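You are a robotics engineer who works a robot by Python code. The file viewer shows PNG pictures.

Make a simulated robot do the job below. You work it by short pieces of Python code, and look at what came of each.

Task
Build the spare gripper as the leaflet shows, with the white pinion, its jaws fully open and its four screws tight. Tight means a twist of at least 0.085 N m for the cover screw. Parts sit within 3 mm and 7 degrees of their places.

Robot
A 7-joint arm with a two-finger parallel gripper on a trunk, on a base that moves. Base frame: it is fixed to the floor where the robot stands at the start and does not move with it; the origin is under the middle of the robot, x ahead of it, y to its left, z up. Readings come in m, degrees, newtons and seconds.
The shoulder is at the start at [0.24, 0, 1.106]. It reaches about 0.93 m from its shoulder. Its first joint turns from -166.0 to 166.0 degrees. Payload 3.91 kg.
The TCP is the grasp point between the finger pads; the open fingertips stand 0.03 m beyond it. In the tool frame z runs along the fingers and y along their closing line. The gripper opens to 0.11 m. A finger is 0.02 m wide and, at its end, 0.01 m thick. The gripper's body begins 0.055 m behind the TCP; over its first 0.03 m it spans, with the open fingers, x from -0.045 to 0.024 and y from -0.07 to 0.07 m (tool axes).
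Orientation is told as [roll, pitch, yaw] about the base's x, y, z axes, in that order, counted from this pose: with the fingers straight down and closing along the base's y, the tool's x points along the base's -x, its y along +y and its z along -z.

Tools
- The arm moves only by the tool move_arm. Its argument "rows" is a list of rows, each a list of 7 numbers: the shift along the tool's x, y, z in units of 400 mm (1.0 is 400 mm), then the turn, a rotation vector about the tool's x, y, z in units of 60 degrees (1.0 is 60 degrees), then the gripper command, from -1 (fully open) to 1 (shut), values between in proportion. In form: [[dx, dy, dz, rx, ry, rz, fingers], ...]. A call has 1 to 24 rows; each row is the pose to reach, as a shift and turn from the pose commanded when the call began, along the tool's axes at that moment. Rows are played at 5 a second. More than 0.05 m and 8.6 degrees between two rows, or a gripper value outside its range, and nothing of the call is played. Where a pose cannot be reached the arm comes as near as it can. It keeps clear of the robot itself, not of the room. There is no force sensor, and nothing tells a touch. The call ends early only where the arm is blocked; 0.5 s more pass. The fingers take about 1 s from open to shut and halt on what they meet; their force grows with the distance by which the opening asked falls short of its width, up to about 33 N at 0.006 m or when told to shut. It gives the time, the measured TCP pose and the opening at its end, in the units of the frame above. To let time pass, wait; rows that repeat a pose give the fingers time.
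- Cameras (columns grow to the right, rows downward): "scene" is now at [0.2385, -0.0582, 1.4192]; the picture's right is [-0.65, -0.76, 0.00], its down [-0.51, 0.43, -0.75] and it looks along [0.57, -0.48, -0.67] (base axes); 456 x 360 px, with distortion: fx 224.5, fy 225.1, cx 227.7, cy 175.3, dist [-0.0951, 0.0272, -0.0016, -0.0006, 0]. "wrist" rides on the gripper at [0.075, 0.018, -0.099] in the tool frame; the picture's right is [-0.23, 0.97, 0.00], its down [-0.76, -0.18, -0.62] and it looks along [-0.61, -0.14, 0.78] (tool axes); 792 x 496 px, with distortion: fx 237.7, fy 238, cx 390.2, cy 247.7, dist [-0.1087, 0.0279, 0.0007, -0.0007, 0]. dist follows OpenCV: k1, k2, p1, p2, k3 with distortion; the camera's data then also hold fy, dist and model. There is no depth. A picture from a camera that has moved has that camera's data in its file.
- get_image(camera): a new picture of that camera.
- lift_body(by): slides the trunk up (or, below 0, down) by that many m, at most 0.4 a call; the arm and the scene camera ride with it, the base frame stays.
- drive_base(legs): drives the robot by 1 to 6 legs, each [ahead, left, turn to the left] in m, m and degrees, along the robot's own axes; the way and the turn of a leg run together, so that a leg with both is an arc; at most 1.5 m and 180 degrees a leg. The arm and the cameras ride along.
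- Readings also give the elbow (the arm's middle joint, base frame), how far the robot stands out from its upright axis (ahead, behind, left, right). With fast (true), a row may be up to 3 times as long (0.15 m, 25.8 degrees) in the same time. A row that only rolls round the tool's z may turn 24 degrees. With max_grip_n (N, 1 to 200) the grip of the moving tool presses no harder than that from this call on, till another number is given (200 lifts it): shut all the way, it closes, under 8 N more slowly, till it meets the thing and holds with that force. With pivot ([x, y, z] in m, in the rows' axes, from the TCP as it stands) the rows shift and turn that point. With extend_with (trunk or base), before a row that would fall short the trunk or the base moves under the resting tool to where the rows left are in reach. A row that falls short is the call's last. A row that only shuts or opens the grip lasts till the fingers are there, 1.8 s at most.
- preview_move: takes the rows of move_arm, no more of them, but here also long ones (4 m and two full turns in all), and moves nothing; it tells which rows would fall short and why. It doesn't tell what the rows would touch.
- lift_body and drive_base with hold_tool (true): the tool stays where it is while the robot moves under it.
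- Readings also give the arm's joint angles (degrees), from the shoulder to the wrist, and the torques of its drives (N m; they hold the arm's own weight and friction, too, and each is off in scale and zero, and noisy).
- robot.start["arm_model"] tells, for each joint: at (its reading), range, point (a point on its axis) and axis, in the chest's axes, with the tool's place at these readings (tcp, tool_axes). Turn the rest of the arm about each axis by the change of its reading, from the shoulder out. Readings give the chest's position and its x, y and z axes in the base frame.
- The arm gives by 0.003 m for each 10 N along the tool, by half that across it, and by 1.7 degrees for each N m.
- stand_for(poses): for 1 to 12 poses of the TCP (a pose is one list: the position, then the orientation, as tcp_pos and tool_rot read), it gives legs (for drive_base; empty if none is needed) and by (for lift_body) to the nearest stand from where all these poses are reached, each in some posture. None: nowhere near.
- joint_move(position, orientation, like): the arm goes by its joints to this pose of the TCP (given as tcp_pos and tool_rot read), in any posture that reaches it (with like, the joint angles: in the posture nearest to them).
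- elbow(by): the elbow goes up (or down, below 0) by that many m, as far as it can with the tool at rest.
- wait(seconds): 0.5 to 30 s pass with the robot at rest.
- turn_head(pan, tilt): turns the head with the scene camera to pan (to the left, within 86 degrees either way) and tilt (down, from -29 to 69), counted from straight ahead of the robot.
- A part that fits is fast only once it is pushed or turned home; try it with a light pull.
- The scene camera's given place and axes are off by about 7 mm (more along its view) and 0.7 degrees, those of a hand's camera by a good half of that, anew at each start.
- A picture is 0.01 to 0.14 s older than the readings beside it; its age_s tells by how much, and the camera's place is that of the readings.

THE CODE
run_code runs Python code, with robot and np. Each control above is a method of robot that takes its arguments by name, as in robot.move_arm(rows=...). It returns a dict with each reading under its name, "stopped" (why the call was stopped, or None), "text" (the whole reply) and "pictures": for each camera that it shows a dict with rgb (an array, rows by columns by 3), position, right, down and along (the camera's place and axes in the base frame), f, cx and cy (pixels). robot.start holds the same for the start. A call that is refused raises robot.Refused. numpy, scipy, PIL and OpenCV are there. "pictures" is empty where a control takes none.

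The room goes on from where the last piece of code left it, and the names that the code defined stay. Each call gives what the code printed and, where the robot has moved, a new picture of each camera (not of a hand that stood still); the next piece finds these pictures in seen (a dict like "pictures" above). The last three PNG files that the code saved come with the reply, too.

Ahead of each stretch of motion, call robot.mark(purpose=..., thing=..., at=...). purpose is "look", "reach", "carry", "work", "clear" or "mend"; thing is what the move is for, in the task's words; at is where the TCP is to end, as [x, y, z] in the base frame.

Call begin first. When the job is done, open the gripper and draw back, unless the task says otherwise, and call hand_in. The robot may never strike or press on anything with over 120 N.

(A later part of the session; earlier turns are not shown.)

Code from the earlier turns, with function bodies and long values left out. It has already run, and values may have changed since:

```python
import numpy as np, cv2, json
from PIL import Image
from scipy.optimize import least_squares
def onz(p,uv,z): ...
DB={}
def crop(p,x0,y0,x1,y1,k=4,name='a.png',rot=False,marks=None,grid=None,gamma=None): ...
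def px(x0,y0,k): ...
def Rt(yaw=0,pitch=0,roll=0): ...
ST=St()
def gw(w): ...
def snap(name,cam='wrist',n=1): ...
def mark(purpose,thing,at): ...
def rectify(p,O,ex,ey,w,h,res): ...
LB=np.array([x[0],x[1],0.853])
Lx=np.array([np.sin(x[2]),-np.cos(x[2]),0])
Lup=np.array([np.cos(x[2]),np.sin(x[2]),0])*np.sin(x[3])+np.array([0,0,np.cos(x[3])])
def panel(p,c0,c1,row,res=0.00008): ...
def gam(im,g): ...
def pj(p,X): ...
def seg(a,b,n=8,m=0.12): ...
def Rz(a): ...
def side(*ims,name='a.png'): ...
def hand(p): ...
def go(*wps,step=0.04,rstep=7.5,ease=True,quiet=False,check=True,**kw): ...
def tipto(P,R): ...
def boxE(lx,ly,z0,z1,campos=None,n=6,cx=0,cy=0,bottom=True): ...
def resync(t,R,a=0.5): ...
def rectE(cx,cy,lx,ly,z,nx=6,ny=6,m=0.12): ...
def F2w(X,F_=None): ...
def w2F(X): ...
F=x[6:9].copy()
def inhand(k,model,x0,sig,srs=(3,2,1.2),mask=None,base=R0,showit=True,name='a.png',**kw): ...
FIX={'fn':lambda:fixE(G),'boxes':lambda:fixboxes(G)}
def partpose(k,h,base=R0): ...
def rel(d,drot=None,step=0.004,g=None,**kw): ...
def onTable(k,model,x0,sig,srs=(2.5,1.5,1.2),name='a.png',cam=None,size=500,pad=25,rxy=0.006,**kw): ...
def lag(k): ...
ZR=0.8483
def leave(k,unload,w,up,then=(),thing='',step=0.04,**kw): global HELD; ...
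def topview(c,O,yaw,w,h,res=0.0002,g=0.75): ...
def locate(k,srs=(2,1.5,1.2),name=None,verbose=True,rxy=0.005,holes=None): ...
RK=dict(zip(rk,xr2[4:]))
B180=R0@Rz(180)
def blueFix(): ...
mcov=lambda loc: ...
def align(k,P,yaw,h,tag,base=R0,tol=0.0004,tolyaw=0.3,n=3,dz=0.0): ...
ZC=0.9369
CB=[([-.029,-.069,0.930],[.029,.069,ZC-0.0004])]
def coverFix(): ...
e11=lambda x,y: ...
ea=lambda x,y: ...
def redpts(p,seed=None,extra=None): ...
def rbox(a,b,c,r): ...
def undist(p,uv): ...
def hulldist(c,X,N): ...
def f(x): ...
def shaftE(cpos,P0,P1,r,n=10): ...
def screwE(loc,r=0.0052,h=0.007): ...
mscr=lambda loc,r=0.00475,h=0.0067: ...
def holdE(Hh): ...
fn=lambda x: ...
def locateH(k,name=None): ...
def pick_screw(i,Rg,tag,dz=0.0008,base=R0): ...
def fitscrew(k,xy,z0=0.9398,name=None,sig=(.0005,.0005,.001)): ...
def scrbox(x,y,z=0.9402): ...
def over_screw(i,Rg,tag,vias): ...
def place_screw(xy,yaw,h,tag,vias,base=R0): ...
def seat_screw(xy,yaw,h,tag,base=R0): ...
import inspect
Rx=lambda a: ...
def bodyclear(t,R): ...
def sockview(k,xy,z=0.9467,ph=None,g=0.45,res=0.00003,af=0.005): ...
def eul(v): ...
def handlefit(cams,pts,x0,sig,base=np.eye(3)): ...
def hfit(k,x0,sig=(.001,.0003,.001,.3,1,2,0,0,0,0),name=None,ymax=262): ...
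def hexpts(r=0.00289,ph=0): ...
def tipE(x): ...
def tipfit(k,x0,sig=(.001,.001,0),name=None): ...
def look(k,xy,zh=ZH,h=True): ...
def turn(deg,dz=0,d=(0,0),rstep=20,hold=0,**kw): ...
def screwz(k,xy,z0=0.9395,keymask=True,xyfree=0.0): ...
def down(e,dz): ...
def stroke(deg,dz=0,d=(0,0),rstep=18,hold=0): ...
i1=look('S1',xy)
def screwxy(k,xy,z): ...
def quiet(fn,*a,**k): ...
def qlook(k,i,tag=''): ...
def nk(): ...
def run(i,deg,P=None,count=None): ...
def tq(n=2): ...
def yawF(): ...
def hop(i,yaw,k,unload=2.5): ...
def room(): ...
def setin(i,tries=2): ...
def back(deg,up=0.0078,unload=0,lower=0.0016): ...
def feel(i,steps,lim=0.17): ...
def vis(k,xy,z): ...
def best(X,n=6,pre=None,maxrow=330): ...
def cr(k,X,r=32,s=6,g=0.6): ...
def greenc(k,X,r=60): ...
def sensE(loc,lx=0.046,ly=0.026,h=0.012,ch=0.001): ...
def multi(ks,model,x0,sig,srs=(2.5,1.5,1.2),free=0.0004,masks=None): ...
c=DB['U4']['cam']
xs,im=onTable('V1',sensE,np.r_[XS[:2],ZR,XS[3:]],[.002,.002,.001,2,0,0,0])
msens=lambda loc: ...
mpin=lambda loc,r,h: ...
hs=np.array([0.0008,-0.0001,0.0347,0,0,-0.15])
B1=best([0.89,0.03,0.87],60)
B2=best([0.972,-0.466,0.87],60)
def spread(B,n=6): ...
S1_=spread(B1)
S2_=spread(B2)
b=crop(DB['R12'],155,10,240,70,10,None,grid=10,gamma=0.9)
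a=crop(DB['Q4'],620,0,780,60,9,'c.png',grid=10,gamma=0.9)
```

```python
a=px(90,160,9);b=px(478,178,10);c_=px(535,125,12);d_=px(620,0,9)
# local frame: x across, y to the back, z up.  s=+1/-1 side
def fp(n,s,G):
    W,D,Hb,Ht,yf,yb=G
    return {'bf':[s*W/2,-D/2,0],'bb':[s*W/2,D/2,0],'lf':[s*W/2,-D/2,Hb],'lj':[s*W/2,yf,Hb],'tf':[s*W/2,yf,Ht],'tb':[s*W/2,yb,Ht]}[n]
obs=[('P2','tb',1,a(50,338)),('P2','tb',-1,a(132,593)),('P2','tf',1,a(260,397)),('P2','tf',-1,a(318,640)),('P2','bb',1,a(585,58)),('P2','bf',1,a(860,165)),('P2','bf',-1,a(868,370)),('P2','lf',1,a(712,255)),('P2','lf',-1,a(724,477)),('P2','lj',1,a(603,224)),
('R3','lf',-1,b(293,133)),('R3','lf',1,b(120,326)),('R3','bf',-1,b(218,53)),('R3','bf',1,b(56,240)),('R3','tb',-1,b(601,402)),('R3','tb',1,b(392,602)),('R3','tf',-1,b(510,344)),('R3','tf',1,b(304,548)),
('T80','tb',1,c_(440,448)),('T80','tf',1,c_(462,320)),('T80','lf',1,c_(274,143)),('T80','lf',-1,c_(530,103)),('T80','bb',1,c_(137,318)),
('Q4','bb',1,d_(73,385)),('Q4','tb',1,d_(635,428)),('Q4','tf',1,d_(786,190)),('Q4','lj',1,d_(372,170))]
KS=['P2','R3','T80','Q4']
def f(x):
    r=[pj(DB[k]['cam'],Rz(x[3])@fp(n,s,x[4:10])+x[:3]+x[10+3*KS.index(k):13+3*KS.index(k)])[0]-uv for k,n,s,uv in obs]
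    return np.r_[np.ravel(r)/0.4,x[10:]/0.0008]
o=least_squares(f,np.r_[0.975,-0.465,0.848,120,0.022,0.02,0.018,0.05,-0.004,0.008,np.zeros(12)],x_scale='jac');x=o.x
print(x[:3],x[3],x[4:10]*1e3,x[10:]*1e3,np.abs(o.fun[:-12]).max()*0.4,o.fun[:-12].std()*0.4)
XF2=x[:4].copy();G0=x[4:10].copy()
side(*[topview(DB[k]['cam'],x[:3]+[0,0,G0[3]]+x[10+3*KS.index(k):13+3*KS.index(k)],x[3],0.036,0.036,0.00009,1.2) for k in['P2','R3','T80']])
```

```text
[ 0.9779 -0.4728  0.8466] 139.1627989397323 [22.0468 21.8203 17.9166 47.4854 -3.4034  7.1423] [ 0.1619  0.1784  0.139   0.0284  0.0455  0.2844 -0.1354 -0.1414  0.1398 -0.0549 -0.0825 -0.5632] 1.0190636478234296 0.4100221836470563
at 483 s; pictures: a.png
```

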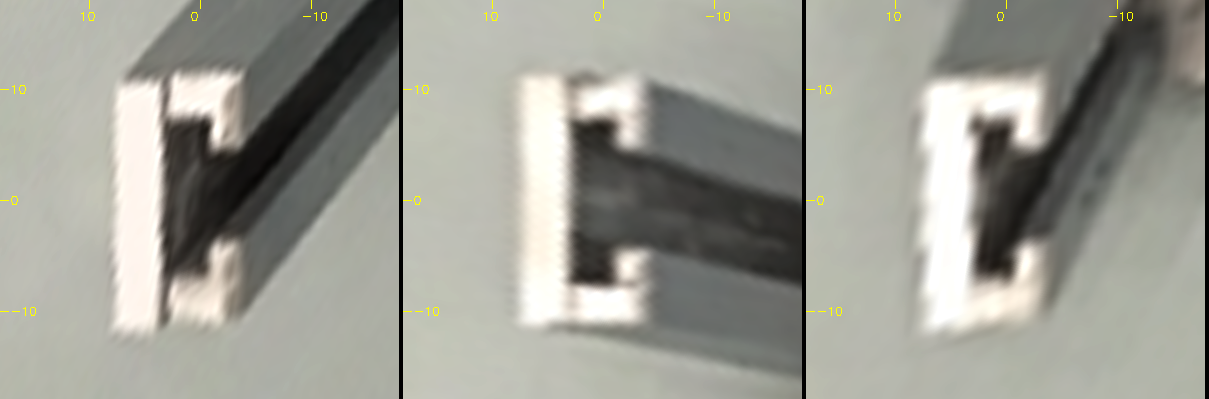

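```python
def fingE(loc,W=0.022,D=0.022,Hb=0.018,Ht=0.047,yf=-0.0036,yb=0.0072,Hw=0.048,ys=0.003,yl=-0.001,wi=0.0146,wn=0.0086,sel=None):
    w=W/2;d=D/2;L=np.array(loc);E=[]
    def add(a,b,n): E.append(seg(a,b,n,0.12))
    if L[1]<-d-0.004: add([-w,-d,0],[w,-d,0],8)
    if L[1]>d+0.004: add([-w,d,0],[w,d,0],8)
    add([-w,-d,Hb],[w,-d,Hb],8);add([-w,yb,Hw],[w,yb,Hw],8);add([-wi/2,ys,Hw],[wi/2,ys,Hw],5)
    for s in(1,-1):
        vs=s*L[0]>w+0.002
        if s*L[0]>w+0.008: add([s*w,-d,0],[s*w,d,0],8)
        if vs or L[1]<-d: add([s*w,-d,0],[s*w,-d,Hb],5)
        if vs or L[1]>d: add([s*w,d,0],[s*w,d,Hb],5)
        if vs or L[1]>0: add([s*w,d,Hb],[s*w,yb,Hw],8)
        if vs or L[1]<yf: add([s*w,yf,Hb],[s*w,yf,Ht],8)
        add([s*w,-d,Hb],[s*w,yf,Hb],3);add([s*w,yf,Ht],[s*w,ys,Ht],3);add([s*w,ys,Hw],[s*w,yb,Hw],2);add([s*wn/2,yf,Ht],[s*w,yf,Ht],3)
        add([s*wi/2,yl,Ht],[s*wi/2,ys,Ht],2);add([s*wn/2,yf,Ht],[s*wn/2,yl,Ht],1);add([s*wn/2,yl,Ht],[s*wi/2,yl,Ht],1)
        if L[1]<yf-0.02: add([s*wn/2,yf,Hb],[s*wn/2,yf,Ht],6)
    return np.vstack(E)
FG=np.array([0.022,0.022,0.018,0.047,-0.0036,0.0072,0.048,0.003,-0.001,0.0146,0.0086])
e_=0.0004
FBX=[([-.011+e_,-.011+e_,e_],[.011-e_,.011-e_,.018-e_]),([-.011+e_,.003+e_,0.001],[.011-e_,.0068,.048-e_]),([-.011+e_,.003+e_,0.001],[.011-e_,.0088,.032])]+[([min(s*.0047,s*.0106),-.0032,0.001],[max(s*.0047,s*.0106),-.0014,.047-e_]) for s in(1,-1)]+[([min(s*.0077,s*.0106),-.0032,0.001],[max(s*.0077,s*.0106),.004,.047-e_]) for s in(1,-1)]
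def hidden(X,c,boxes):
    out=np.zeros(len(X),bool);d=c-X
    for lo,hi in boxes:
        with np.errstate(divide='ignore',invalid='ignore'):
            t0=(np.array(lo)-X)/d;t1=(np.array(hi)-X)/d
        tn=np.minimum(t0,t1).max(1);tf=np.maximum(t0,t1).min(1);out|=(tf>np.maximum(tn,0.002))&(tn<1)
    return out
FG0=FG.copy()
def mfing(loc,*G):
    E0=fingE(loc,*FG0);return fingE(loc,*(G if len(G) else FG))[~hidden(E0[:,:3],np.array(loc),FBX)]
x,ims=multi(['P2','R3','T80','Q4','O2','R12'],mfing,np.r_[XF2,FG],[.001,.001,.001,1]+[.0005]*11,free=0.0008,srs=(2,1.5,1.2));XF2=x[:4];FG=x[4:];side(*ims[:4])
side(*[topview(DB[k]['cam'],[0.89,0.03,0.8945],0,0.08,0.08,0.0002,1.0) for k in['P5','T18','T32','V4']],name='b.png')
```

```text
n 581 / 694 med|r| 0.12 rms 0.29
pos [ 977.88 -472.68  846.25] yaw 139.18 dims [21.92 21.97 18.23 47.44 -3.22  7.2  48.18  2.98 -0.47 14.54  8.37] sd [0.32 0.45 0.53] 0.13 [0.08 0.09 0.11 0.13 0.05 0.06 0.14 0.07 0.08 0.15 0.09]
at 483 s; pictures: a.png, b.png
```

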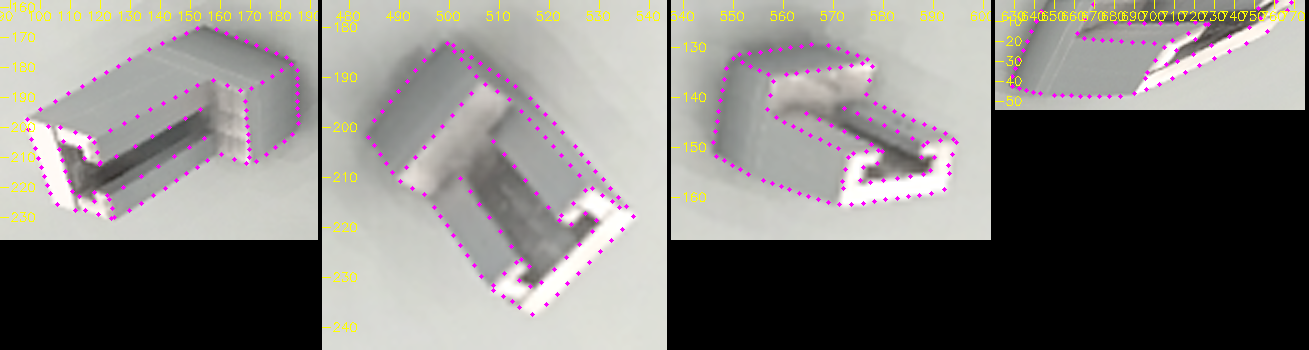

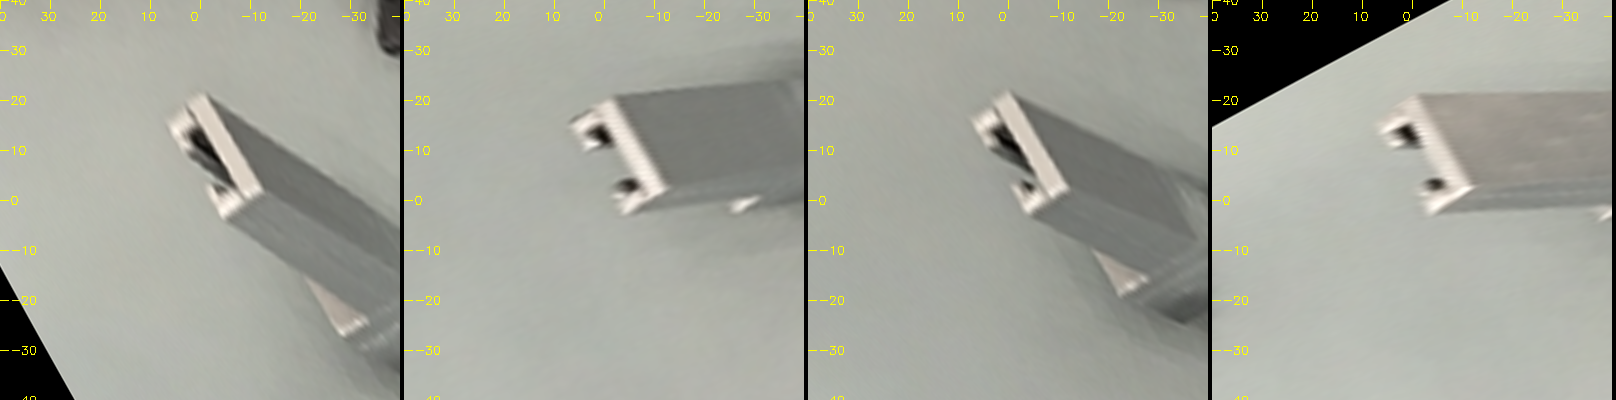

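```python
mf=lambda loc:mfing(loc)
x,ims=multi(['P5','T18','T32','V4'],mf,[0.8983,0.0297,0.8465,-149],[.002,.002,.001,3],free=0.001);XF1=x[:4]
a=crop(DB['R3'],445,55,610,150,9,'a.png',grid=10,gamma=0.45)
PB=best([1.04,-0.44,0.865],30);print(PB);PB2=best([1.06,-0.51,0.865],30);print(PB2)
side(crop(DB['R12'],45,0,190,135,6,None,grid=10,gamma=0.45),crop(DB['T80'],585,40,690,140,8,None,grid=10,gamma=0.45),name='b.png')
Image.fromarray(gam(np.hstack([panel('Q2',0,1,2,0.0001)] if False else [rectify(DB[k]['cam'],LB+Lup*(0.264-0.0857*2)+Lx*(0.009+0.0791*c0),Lx,-Lup,0.0791*(c1-c0),0.0857,0.00013) for k,c0,c1 in[('Q1',0,1),('R4',3,5)]]),0.8)).save('c.png')
```

```text
n 349 / 394 med|r| 0.14 rms 0.3
pos [898.13  29.52 846.45] yaw -148.67 dims [] sd [0.49 0.57 0.5 ] 0.17 []
[(np.float64(0.199), 'R3', [469, 143], 40), (np.float64(0.2), 'U3', [468, 144], 39), (np.float64(0.204), 'R2', [466, 140], 40), (np.float64(0.225), 'P2', [239, 252], 121), (np.float64(0.225), 'P3', [239, 252], 121), (np.float64(0.231), 'U2', [457, 134], 39), (np.float64(0.238), 'P1', [247, 238], 120), (np.float64(0.24), 'U1', [453, 130], 39), (np.float64(0.246), 'N2', [59, 136], 116), (np.float64(0.246), 'N3', [60, 136], 116), (np.float64(0.26), 'N1', [101, 130], 115), (np.float64(0.272), 'O1', [250, 277], 112), (np.float64(0.28), 'R1', [443, 121], 40), (np.float64(0.286), 'U4', [444, 122], 39), (np.float64(0.33), 'T80', [610, 69], 131), (np.float64(0.33), 'T83', [612, 69], 130), (np.float64(0.334), 'R12', [181, 107], 170), (np.float64(0.334), 'T79', [606, 69], 131), (np.float64(0.335), 'R6', [607, 77], 131), (np.float64(0.335), 'T77', [605, 93], 131), (np.float64(0.335), 'T82', [606, 70], 131), (np.float64(0.337), 'R11', [604, 93], 131), (np.float64(0.34), 'R5', [601, 79], 131), (np.float64(0.341), 'R14', [598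, 93], 131), (np.float64(0.341), 'T76', [599, 94], 131), (np.float64(0.344), 'R10', [599, 92], 131), (np.float64(0.353), 'T64', [658, 23], 138), (np.float64(0.354), 'T61', [657, 20], 138), (np.float64(0.359), 'F6', [86, 228], 144), (np.float64(0.364), 'R4', [580, 80], 131)]
[(np.float64(0.223), 'R3', [566, 97], 72), (np.float64(0.223), 'U3', [565, 99], 72), (np.float64(0.227), 'R2', [560, 95], 73), (np.float64(0.251), 'U2', [540, 93], 72), (np.float64(0.259), 'U1', [532, 91], 72), (np.float64(0.283), 'P2', [192, 281], 117), (np.float64(0.283), 'P3', [192, 281], 117), (np.float64(0.294), 'P1', [201, 267], 116), (np.float64(0.297), 'R1', [510, 86], 73), (np.float64(0.302), 'U4', [510, 88], 72), (np.float64(0.376), 'T83', [660, 105], 124), (np.float64(0.377), 'T80', [658, 105], 124), (np.float64(0.38), 'T79', [653, 104], 124), (np.float64(0.381), 'R6', [651, 115], 125), (np.float64(0.381), 'T82', [653, 106], 124), (np.float64(0.382), 'T77', [644, 131], 125), (np.float64(0.383), 'R11', [642, 131], 124), (np.float64(0.385), 'R5', [644, 116], 125), (np.float64(0.387), 'R14', [636, 131], 124), (np.float64(0.387), 'T76', [637, 132], 124), (np.float64(0.389), 'R10', [637, 130], 124), (np.float64(0.394), 'T71', [724, 58], 131), (np.float64(0.395), 'T65', [721, 59], 131), (np.float64(0.395), 'T68', [725, 56], 131), (np.float64(0.396), 'T62', [718, 61], 131), (np.float64(0.397), 'T70', [714, 60], 131), (np.float64(0.398), 'T67', [715, 59], 131), (np.float64(0.399), 'T61', [709, 61], 130), (np.float64(0.399), 'T64', [710, 64], 130), (np.float64(0.407), 'R4', [620, 113], 125)]
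at 483 s; pictures: a.png, b.png, c.png
```

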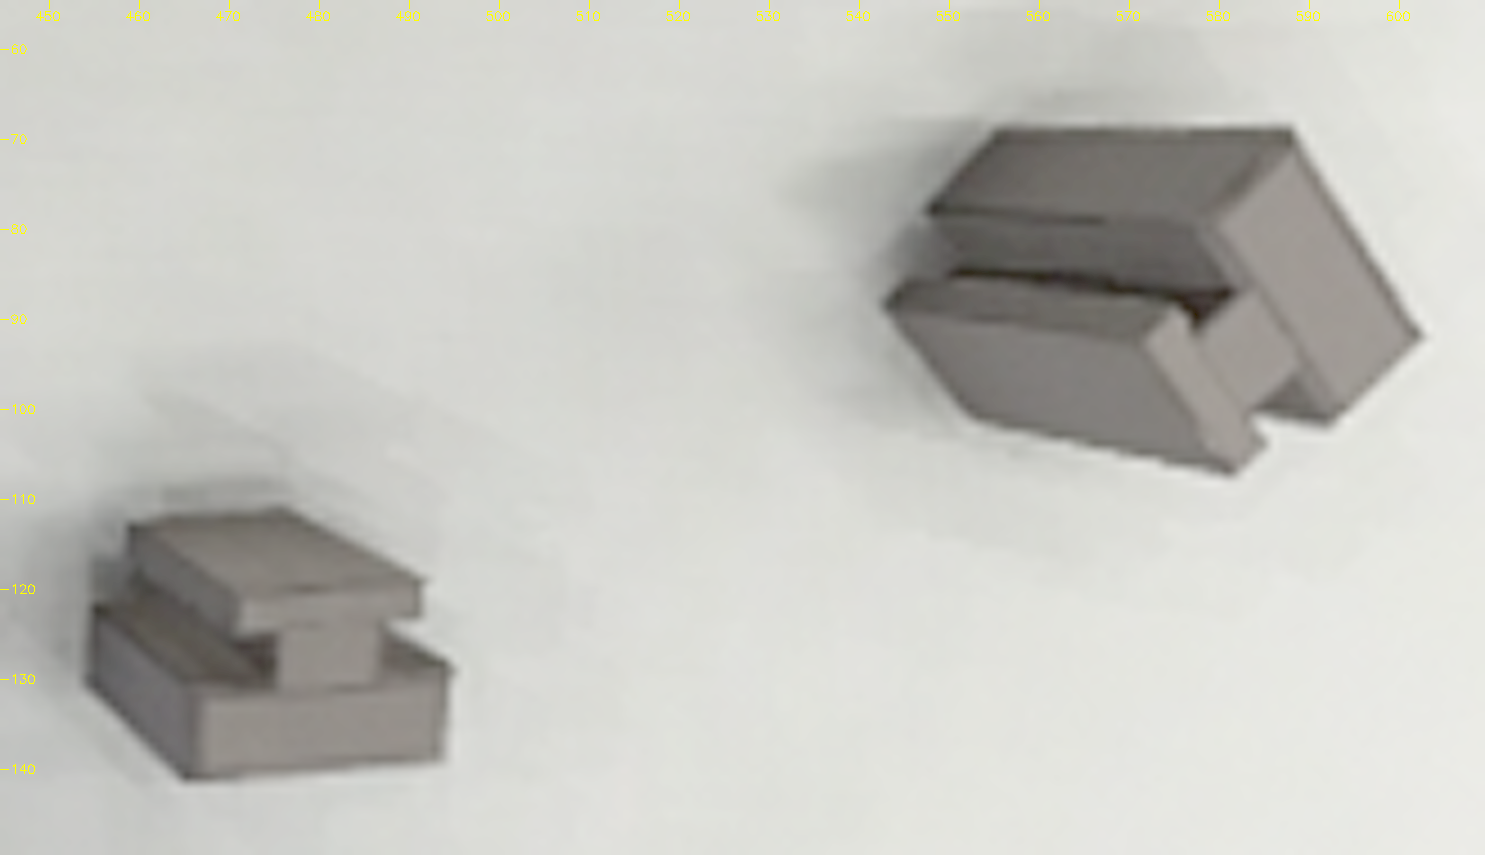

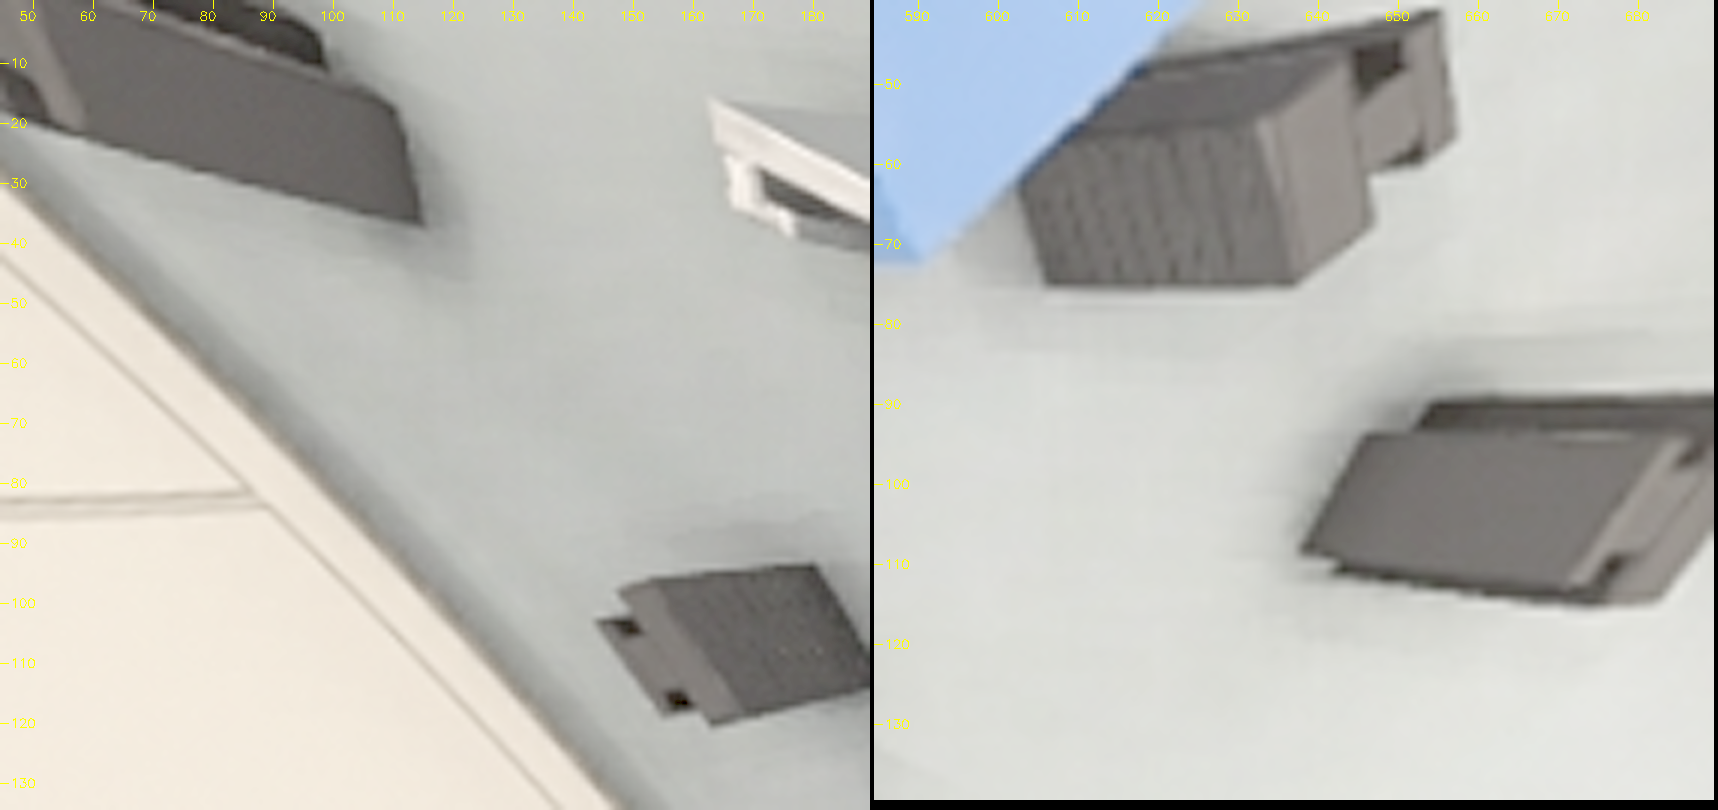

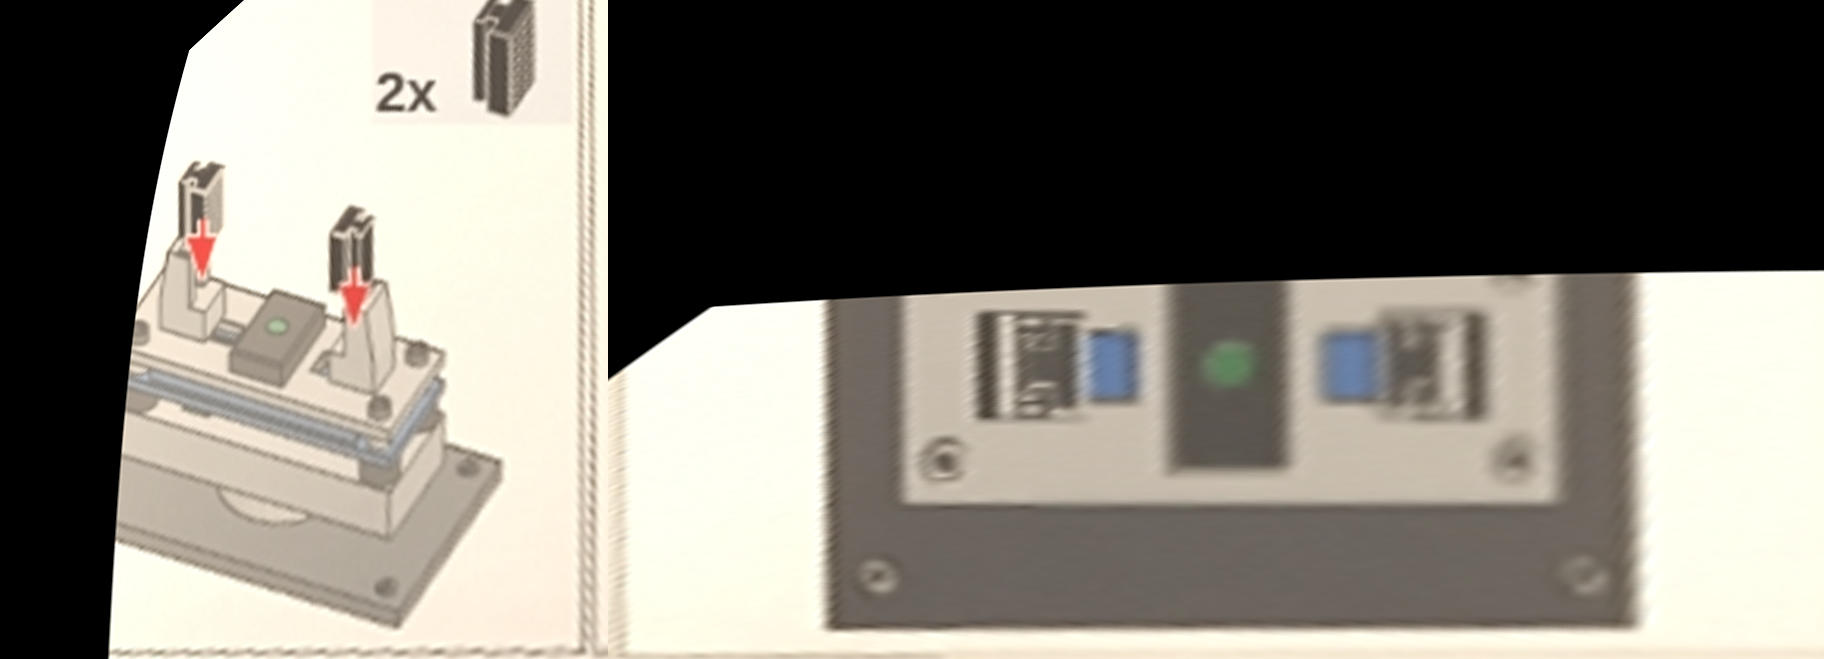

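```python
a=px(445,55,9);zt=0.8465+0.030
for nm,pts in[('A',[(240,600),(428,580),(197,780),(443,762),(200,683),(455,665)]),('B',[(1145,342),(1233,476),(1293,135),(1424,338),(1205,222),(1335,428)])]:
    print(nm,np.array([onz(DB['R3']['cam'],a(*p),zt)[:2]*1e3 for p in pts]).round(1).tolist())
print([onz(DB['R3']['cam'],a(*p),0.8465)[:2]*1e3 for p in[(128,523),(285,507),(883,303),(972,420)]])
def padoutline(G):
    Wb,y0,y1,wn,y2,y3,wh,Hh=G[:8]
    r=[(Wb/2,y0),(Wb/2,y1),(wn/2,y1),(wn/2,y2),(wh/2,y2),(wh/2,y3)]
    return np.array(r+[(-x,y) for x,y in r[::-1]])
def padE(loc,*G):
    P=padoutline(G);P0=padoutline(PG0);Hh=G[7];L=np.array(loc);E=[];n=len(P)
    fac=[]
    for i in range(n):
        d=P0[(i+1)%n]-P0[i];nr=np.array([d[1],-d[0]])/np.linalg.norm(d);fac.append(nr@(L[:2]-P0[i]))
    for i in range(n):
        p,q=P[i],P[(i+1)%n];k=max(1,int(np.linalg.norm(P0[(i+1)%n]-P0[i])/0.002))
        E.append(seg([*p,Hh],[*q,Hh],k,0.15))
        if fac[i]>0.012: E.append(seg([*p,0],[*q,0],k,0.15))
        if i in(0,1,4,5,6,7,10,11) and (fac[i]>0 or fac[i-1]>0): E.append(seg([*p,0],[*p,Hh],8,0.1))
    return np.vstack(E)
PG0=np.array([0.018,-0.0105,-0.004,0.0075,-0.0003,0.0027,0.0137,0.030]);PG=PG0.copy()
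def pbx(G,e=0.0003):
    Wb,y0,y1,wn,y2,y3,wh,Hh=G[:8];return [([-w/2+e,ya+e,e],[w/2-e,yb-e,Hh-e]) for w,ya,yb in[(Wb,y0,y1),(wn,y1-2*e,y2+2*e),(wh,y2,y3)]]
def mpad(loc,*G): return padE(loc,*(G if len(G) else PG))[~hidden(padE(loc,*PG0)[:,:3],np.array(loc),pbx(PG0))]
```

```text
A [[1058.0, -439.2], [1056.9, -453.5], [1045.3, -435.4], [1043.0, -454.8], [1052.5, -435.9], [1050.3, -455.6]]
B [[1064.2, -506.3], [1053.8, -515.2], [1075.4, -513.9], [1060.8, -527.2], [1071.2, -509.0], [1055.8, -522.3]]
[array([1059.2365, -438.1223]), array([1058.015 , -451.7299]), array([1065.1859, -502.8334]), array([1054.6995, -511.971 ])]
at 483 s; pictures: none, as the robot has not moved
```

```python
zt=0.8465+0.035
for nm,pts in[('A',[(240,600),(428,580),(197,780),(443,762),(200,683),(455,665)]),('B',[(1145,342),(1233,476),(1293,135),(1424,338),(1205,222),(1335,428)])]:
    Q=np.array([onz(DB['R3']['cam'],a(*p),zt)[:2] for p in pts]);hb=(Q[0]+Q[1])/2;fr=(Q[2]+Q[3])/2;d=hb-fr;yaw=np.degrees(np.arctan2(d[1],d[0]))-90
    ex=Q[3]-Q[2];print(nm,hb,np.linalg.norm(d),yaw,np.degrees(np.arctan2(ex[1],ex[0])),np.linalg.norm(ex),np.linalg.norm(Q[0]-Q[1]),np.linalg.norm(Q[4]-Q[5]),np.linalg.norm((Q[4]+Q[5])/2-fr))
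    globals()['XP'+nm]=np.r_[hb-d/np.linalg.norm(d)*0.0027,0.8465,np.degrees(np.arctan2(ex[1],ex[0]))]
print(XPA,XPB)
PG0=np.array([0.0195,-0.0110,-0.0042,0.0075,-0.0002,0.0027,0.0137,0.035]);PG=PG0.copy()
XPB[3]=(XPB[3]+180)%360 if (Rz(XPB[3])@[0,1,0])[0]>0 else XPB[3]
x,ims=multi(['R3','R2','U1','R1','T80','T77'],mpad,np.r_[XPB,PG],[.001,.001,.001,2,.0005,.0005,.0005,.0005,.0005,0,.0005,.002],free=0.0008,srs=(2.5,1.5,1.2));XPB=x[:4];side(*ims[:2],*ims[4:])
x2,ims=multi(['R3','R2','U1','R1','R12','T80'],mpad,np.r_[XPA,x[4:]],[.001,.001,.001,2,.0005,.0005,.0005,.0005,.0005,0,.0005,.002],free=0.0008,srs=(2.5,1.5,1.2));XPA=x2[:4];side(*ims[:2],*ims[4:],name='b.png')
```

```text
A [ 1.0586 -0.4447] 0.012961838453066548 -95.39534666653681 -96.49549369974339 0.01899963858414017 0.013869159161961643 0.01924276454823511 0.007081443136875276
B [ 1.0601 -0.5073] 0.01302851204547584 42.74557246372379 -137.81863527882422 0.019226162975562195 0.013272032682401376 0.019727407820499955 0.0065555952300720855
[  1.0559  -0.4445   0.8465 -96.4955] [   1.062    -0.5093    0.8465 -137.8186]
n 523 / 558 med|r| 0.15 rms 0.35
pos [1061.96 -508.89  846.8 ] yaw 41.9 dims [ 20.06 -10.9   -3.85   7.39  -0.39   2.7   13.92  34.55] sd [0.32 0.45 0.64] 0.15 [0.08 0.06 0.05 0.15 0.06 0.   0.08 0.13]
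n 484 / 537 med|r| 0.14 rms 0.35
pos [1056.28 -444.54  846.55] yaw -95.77 dims [ 20.03 -10.95  -3.95   7.37  -0.3    2.7   13.77  34.8 ] sd [0.33 0.34 0.62] 0.18 [0.08 0.06 0.05 0.12 0.08 0.   0.1  0.15]
at 483 s; pictures: a.png, b.png
```

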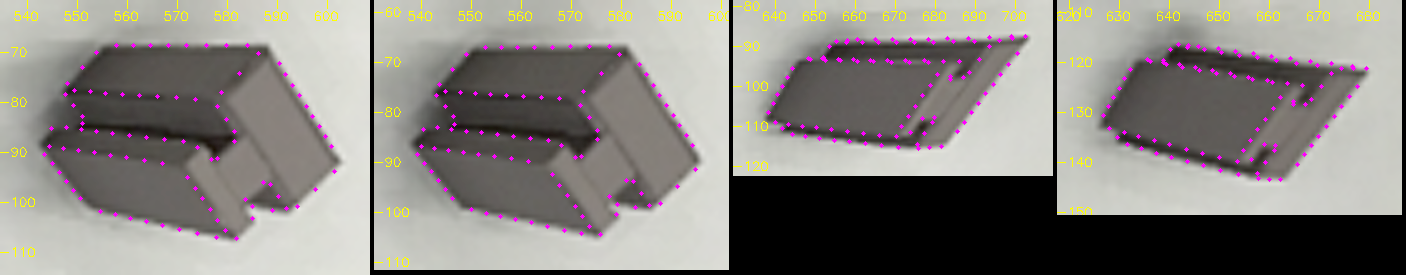

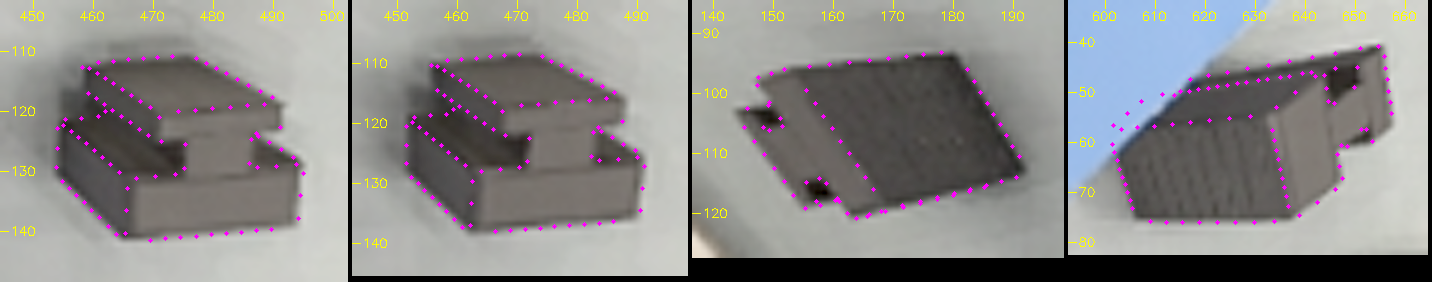

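```python
PG=(x[4:]+x2[4:])/2;print(PG)
leave('V8',0.0056,0.037,0.036,thing='palm sensor');CB.append(([-0.023,-0.013,ZC],[0.023,0.013,ZC+0.013]))
snap('V9');locate('V9');c=DB['V9']['cam']
xs,i1=onTable('V9',msens,np.r_[F2w([0,0,ZC]),F[2]],[.001,.001,.001,1],cam=c,rxy=0,name=None);print('sensor F',w2F(xs[:3])*1e3)
def mpost(loc,w=0.0117,h=0.0136): return boxE(w,w,0,h,loc,bottom=False) 
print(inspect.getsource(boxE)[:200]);print(RK,CB)
side(i1,crop(DB['V9'],310,140,490,230,6,None,gamma=0.8,grid=10))
```

```text
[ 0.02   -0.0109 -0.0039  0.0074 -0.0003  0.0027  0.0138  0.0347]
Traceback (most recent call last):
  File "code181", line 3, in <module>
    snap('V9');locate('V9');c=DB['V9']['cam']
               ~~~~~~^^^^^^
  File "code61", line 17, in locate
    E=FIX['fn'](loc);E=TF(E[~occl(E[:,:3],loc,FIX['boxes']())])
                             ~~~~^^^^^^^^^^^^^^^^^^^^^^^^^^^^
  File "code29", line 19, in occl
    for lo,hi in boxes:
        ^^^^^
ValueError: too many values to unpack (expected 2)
at 486 s; pictures: scene, wrist
```

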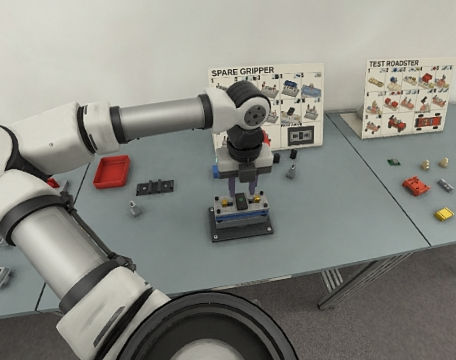

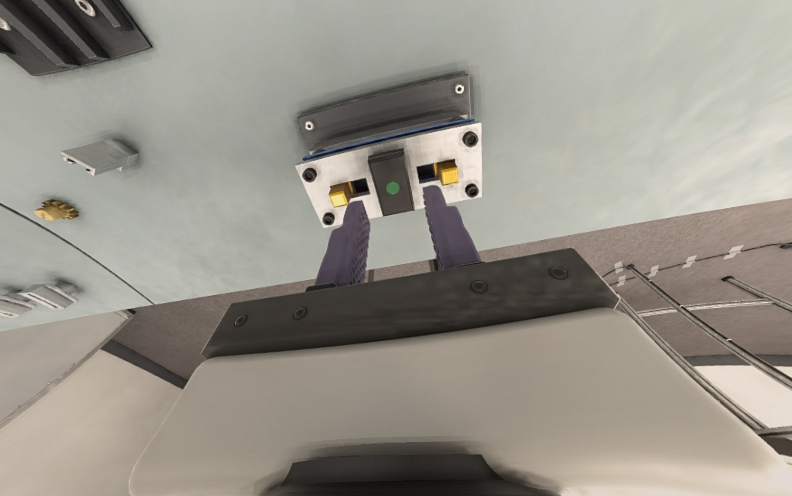

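```python
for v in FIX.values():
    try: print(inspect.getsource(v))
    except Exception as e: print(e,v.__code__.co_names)
import linecache
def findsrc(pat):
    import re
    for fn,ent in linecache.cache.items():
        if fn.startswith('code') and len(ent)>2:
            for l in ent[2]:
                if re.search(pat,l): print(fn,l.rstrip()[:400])
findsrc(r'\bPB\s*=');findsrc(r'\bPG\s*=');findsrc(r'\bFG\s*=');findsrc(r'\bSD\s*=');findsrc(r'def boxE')
print(RK,CB)
```

```text
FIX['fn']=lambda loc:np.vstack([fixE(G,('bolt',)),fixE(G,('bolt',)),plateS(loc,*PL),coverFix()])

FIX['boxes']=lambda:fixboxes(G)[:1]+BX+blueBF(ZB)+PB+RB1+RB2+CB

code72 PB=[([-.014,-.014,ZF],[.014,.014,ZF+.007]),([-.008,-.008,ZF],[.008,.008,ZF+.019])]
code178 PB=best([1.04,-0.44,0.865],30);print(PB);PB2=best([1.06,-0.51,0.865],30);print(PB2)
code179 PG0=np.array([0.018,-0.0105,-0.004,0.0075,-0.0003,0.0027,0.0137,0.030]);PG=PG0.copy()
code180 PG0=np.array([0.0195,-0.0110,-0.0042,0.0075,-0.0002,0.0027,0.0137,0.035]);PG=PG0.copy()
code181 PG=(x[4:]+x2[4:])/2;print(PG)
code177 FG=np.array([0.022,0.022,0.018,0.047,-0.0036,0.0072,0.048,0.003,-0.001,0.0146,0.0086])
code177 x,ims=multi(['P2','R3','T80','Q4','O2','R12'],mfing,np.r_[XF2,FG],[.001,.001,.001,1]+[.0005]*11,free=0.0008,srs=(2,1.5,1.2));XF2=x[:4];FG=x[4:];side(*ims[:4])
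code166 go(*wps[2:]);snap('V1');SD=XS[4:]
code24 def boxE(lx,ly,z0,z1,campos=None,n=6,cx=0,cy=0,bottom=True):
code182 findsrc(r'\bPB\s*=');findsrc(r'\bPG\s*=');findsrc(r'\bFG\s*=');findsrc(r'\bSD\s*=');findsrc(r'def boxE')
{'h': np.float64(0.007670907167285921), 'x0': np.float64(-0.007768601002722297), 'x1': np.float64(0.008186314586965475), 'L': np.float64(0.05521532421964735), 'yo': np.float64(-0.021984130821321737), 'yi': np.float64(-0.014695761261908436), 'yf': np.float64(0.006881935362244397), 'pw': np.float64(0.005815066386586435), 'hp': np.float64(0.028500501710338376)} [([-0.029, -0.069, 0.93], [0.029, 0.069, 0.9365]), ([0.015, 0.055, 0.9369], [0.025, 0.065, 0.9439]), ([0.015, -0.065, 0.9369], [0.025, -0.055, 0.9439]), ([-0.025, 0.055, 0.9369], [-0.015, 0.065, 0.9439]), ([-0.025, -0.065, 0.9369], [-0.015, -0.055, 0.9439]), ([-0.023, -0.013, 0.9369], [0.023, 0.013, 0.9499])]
at 486 s; pictures: none, as the robot has not moved
```

```python
PB=[];locate('V9',name='b.png');c=DB['V9']['cam']
xs,i1=onTable('V9',msens,np.r_[F2w([0,0,ZC]),F[2]],[.001,.001,.0005,1],cam=c,rxy=0,name=None);print('sensor F',w2F(xs[:3])*1e3,xs[3]-F[2])
def mpost(loc,w=0.0117,h=0.0136,ch=0.0012):
    E=[rectE(0,0,w-2*ch,w-2*ch,h,5,5)];L=np.array(loc)
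    for sx in(1,-1):
        for sy in(1,-1):
            if sx*L[0]>w/2 or sy*L[1]>w/2: E.append(seg([sx*w/2,sy*w/2,0.001],[sx*w/2,sy*w/2,h-ch],6,0.1))
    return np.vstack(E)
for s in(1,-1):
    x,ims=multi(['V9','V5','Q4','Q7','T84','T10'],mpost,np.r_[F2w([0,s*0.0424,ZC]),F[2],0.0117,0.0136,0.0012],[.001,.001,0,1,.0005,.001,.0005],free=0.0002,srs=(1.5,1.2));print('post F',w2F(x[:3])*1e3,x[3]-F[2])
    globals()['POST%s'%('L' if s>0 else 'R')]=w2F(x[:3])
side(*ims[:4])
```

```text
V9 hand(F) [  -0.64   -0.69 1008.47] rpy(F) [   0.13   -0.1  -179.67] vis-read [ 0.9  1.6 -0.6] [ 0.04  0.16 -0.14] vis-cmd [-0.1 -1.1  1.1] n 184 rms 0.28
n 50 / 50 med|r| 0.16 rms 0.32
V9 pos [ 829.02 -271.62  937.72] yaw 0.92 dims [] sd [0.16 0.06 0.33] 0.23
sensor F [  0.3211  -0.0387 937.7186] 0.3486660648980554
n 199 / 228 med|r| 0.14 rms 0.37
pos [ 828.07 -229.46  936.9 ] yaw -0.25 dims [11.97 13.95  1.4 ] sd [0.11 0.12 0.  ] 0.35 [0.04 0.25 0.03]
post F [ -0.205  42.132 936.9  ] -0.8190044295168233
n 201 / 228 med|r| 0.17 rms 0.38
pos [ 828.7  -313.52  936.9 ] yaw 1.64 dims [12.11 14.16  1.12] sd [0.11 0.1  0.  ] 0.3 [0.05 0.24 0.03]
post F [ -0.4118 -41.9313 936.9   ] 1.0710290402819194
at 486 s; pictures: b.png, a.png
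```

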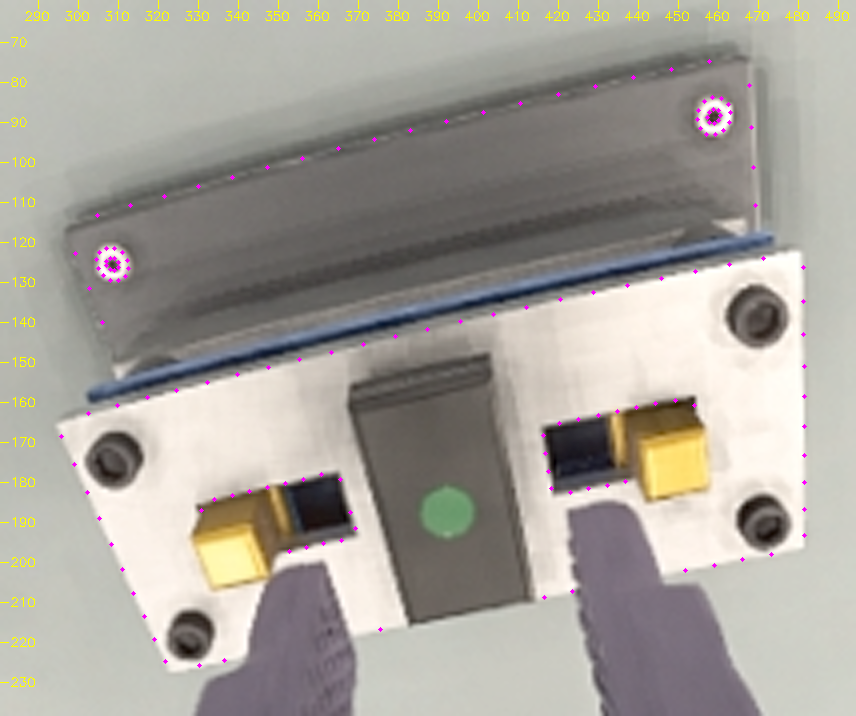

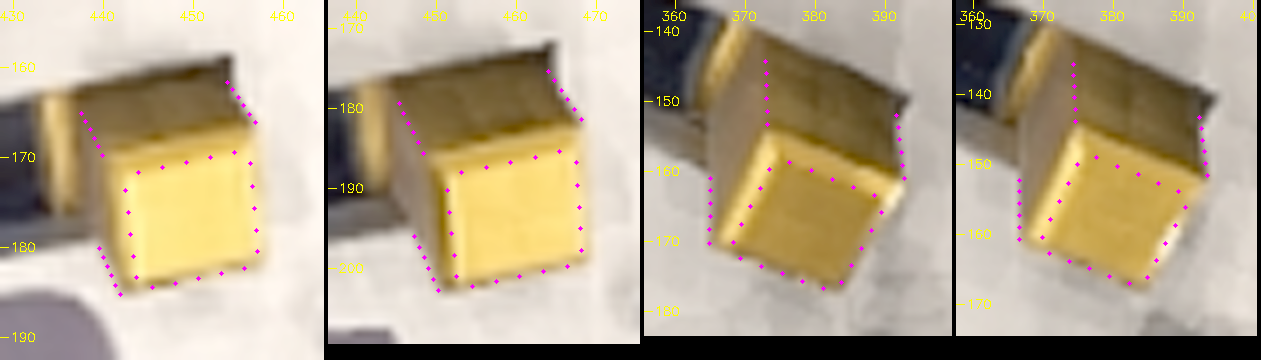

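```python
def B_(a): return Rt(a).T          # part frame in the tool when the tool's yaw is the part's yaw + a
BB=B_(-90)                         # across the width, camera on the back side
Rf=Rt(XF1[3]-90);tf=tipto([XF1[0],XF1[1],0.8468+0.012],Rf);mark('reach','finger',tf)
go(([0.845,-0.2,1.02],Rt(168)),([0.885,-0.03,1.0],Rf,gw(0.04)),(tf+[0,0,0.08],),(tf+[0,0,0.05],));snap('W1')
xs,im=onTable('W1',mf,np.r_[XF1[:2],ZR,XF1[3]],[.002,.002,.001,2])
```

```text
t 488.4 tcp [0.8964 0.0301 0.9401] rpy [  0.2    0.1  121.45] w 0.0406 err_mm [-1.7  0.6  1.3] rot [-0.19  0.12  0.12] stop None
   q [-82.1, 92.3, 86.2, 111.0, 86.2, 92.8, 29.6] tau [-0.4, 13.84, -9.79, 0.13, 0.21, 0.01, -0.02] elbow [0.565 0.174 1.127]
n 73 / 91 med|r| 0.32 rms 0.5
W1 pos [895.37  30.64 847.62] yaw -150.97 dims [] sd [0.11 0.24 0.57] 0.39
at 488 s; pictures: scene, wrist, a.png
```

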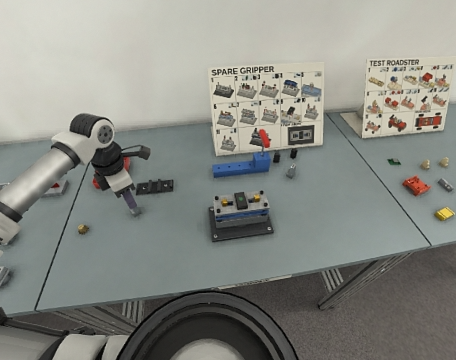

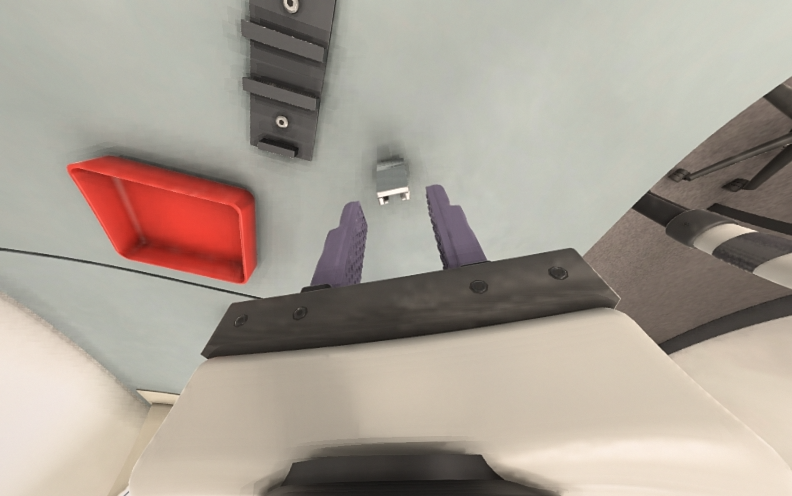

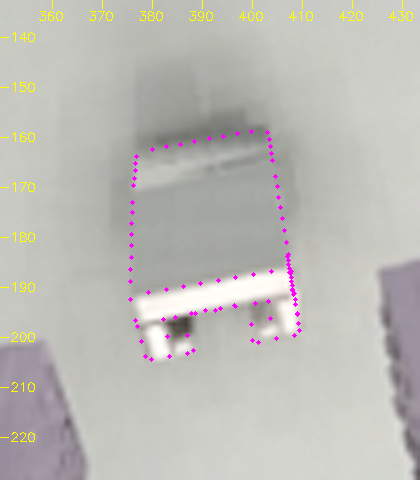

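```python
resync(*hand(DB['W1']),a=0.5);Rf=Rt(-149.6-90);tf=tipto([xs[0],xs[1],ZR-0.0003+0.012],Rf)
go((tf+[0,0,0.03],Rf,gw(0.034)),(tf,),step=0.016,quiet=True);snap('W2')
h0=np.r_[Rf.T@(np.r_[xs[:2],ZR]-tf),0,0,0];print(h0,hand(DB['W2'])[0][2]-ZR)
h,im=inhand('W2',mf,h0,[.002,.002,.001,.3,.3,2],base=BB)
```

```text
[0.     0.     0.0417 0.     0.     0.    ] 0.04109701818202338
Traceback (most recent call last):
  File "code20", line 39, in efit
    obs=[findedges(it[0],it[1],sr,minG,it[2] if len(it)>2 else None) for it in fn(x)]
                                                                               ~~^^^
  File "code30", line 19, in <lambda>
    fn=lambda x:[(tc,xf(model(loc,*x[6:]),x[:3],partR(x[3:6],base)),m)]
                        ~~~~~^^^^^^^^^^^^
  File "code178", line 1, in <lambda>
    mf=lambda loc:mfing(loc)
                  ~~~~~^^^^^
  File "code177", line 30, in mfing
    E0=fingE(loc,*FG0);return fingE(loc,*(G if len(G) else FG))[~hidden(E0[:,:3],np.array(loc),FBX)]
                              ~~~~~~~~~~~~~~~~~~~~~~~~~~~~~~~~~^^^^^^^^^^^^^^^^^^^^^^^^^^^^^^^^^^^^^
IndexError: boolean index did not match indexed array along axis 0; size of axis is 98 but size of corresponding boolean axis is 85
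at 490 s; pictures: scene, wrist
```

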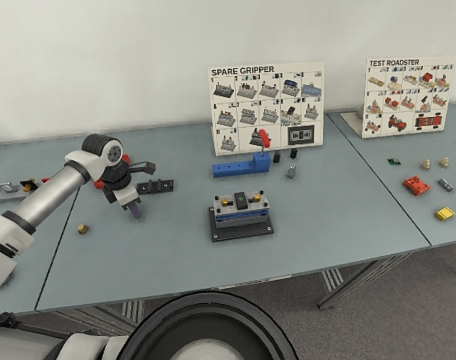

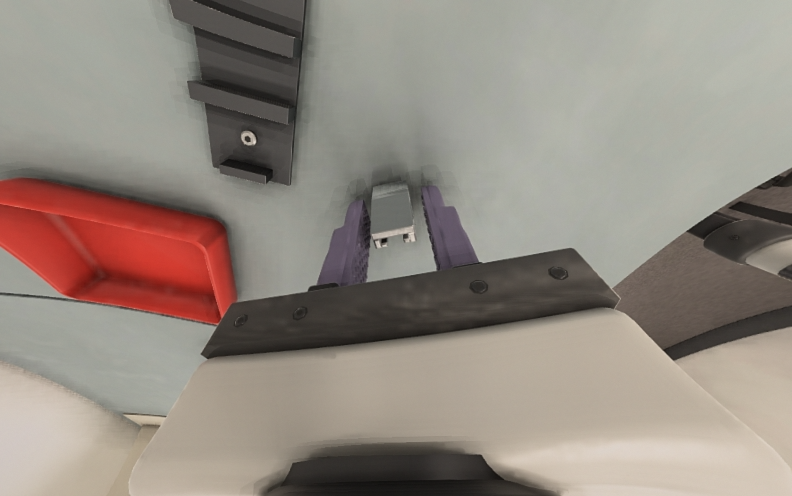

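```python
src=inspect.getsource(fingE).replace('s*L[0]>w+0.002','s*L[0]>0.0145').replace('s*L[0]>w+0.008','s*L[0]>0.022').replace('L[1]<-d-0.004','L[1]<-0.015').replace('L[1]>d+0.004','L[1]>0.015').replace('L[1]<-d:','L[1]<-0.011:').replace('L[1]>d:','L[1]>0.011:').replace('L[1]<yf:','L[1]<-0.0035:').replace('L[1]<yf-0.02','L[1]<-0.0235')
exec(src)
h,im=inhand('W2',mf,h0,[.002,.002,.001,.3,.3,2],base=BB)
crop(DB['W2'],355,170,435,260,10,'b.png',grid=10);
```

```text
n 63 / 74 med|r| 0.42 rms 0.54
W2 pos [ 0.745  -0.8546 41.4113] rot [ 0.24  0.02 -0.64] [] sd [0.21 0.15 0.41] [0.18 0.17 0.5 ]
at 490 s; pictures: a.png, b.png
```

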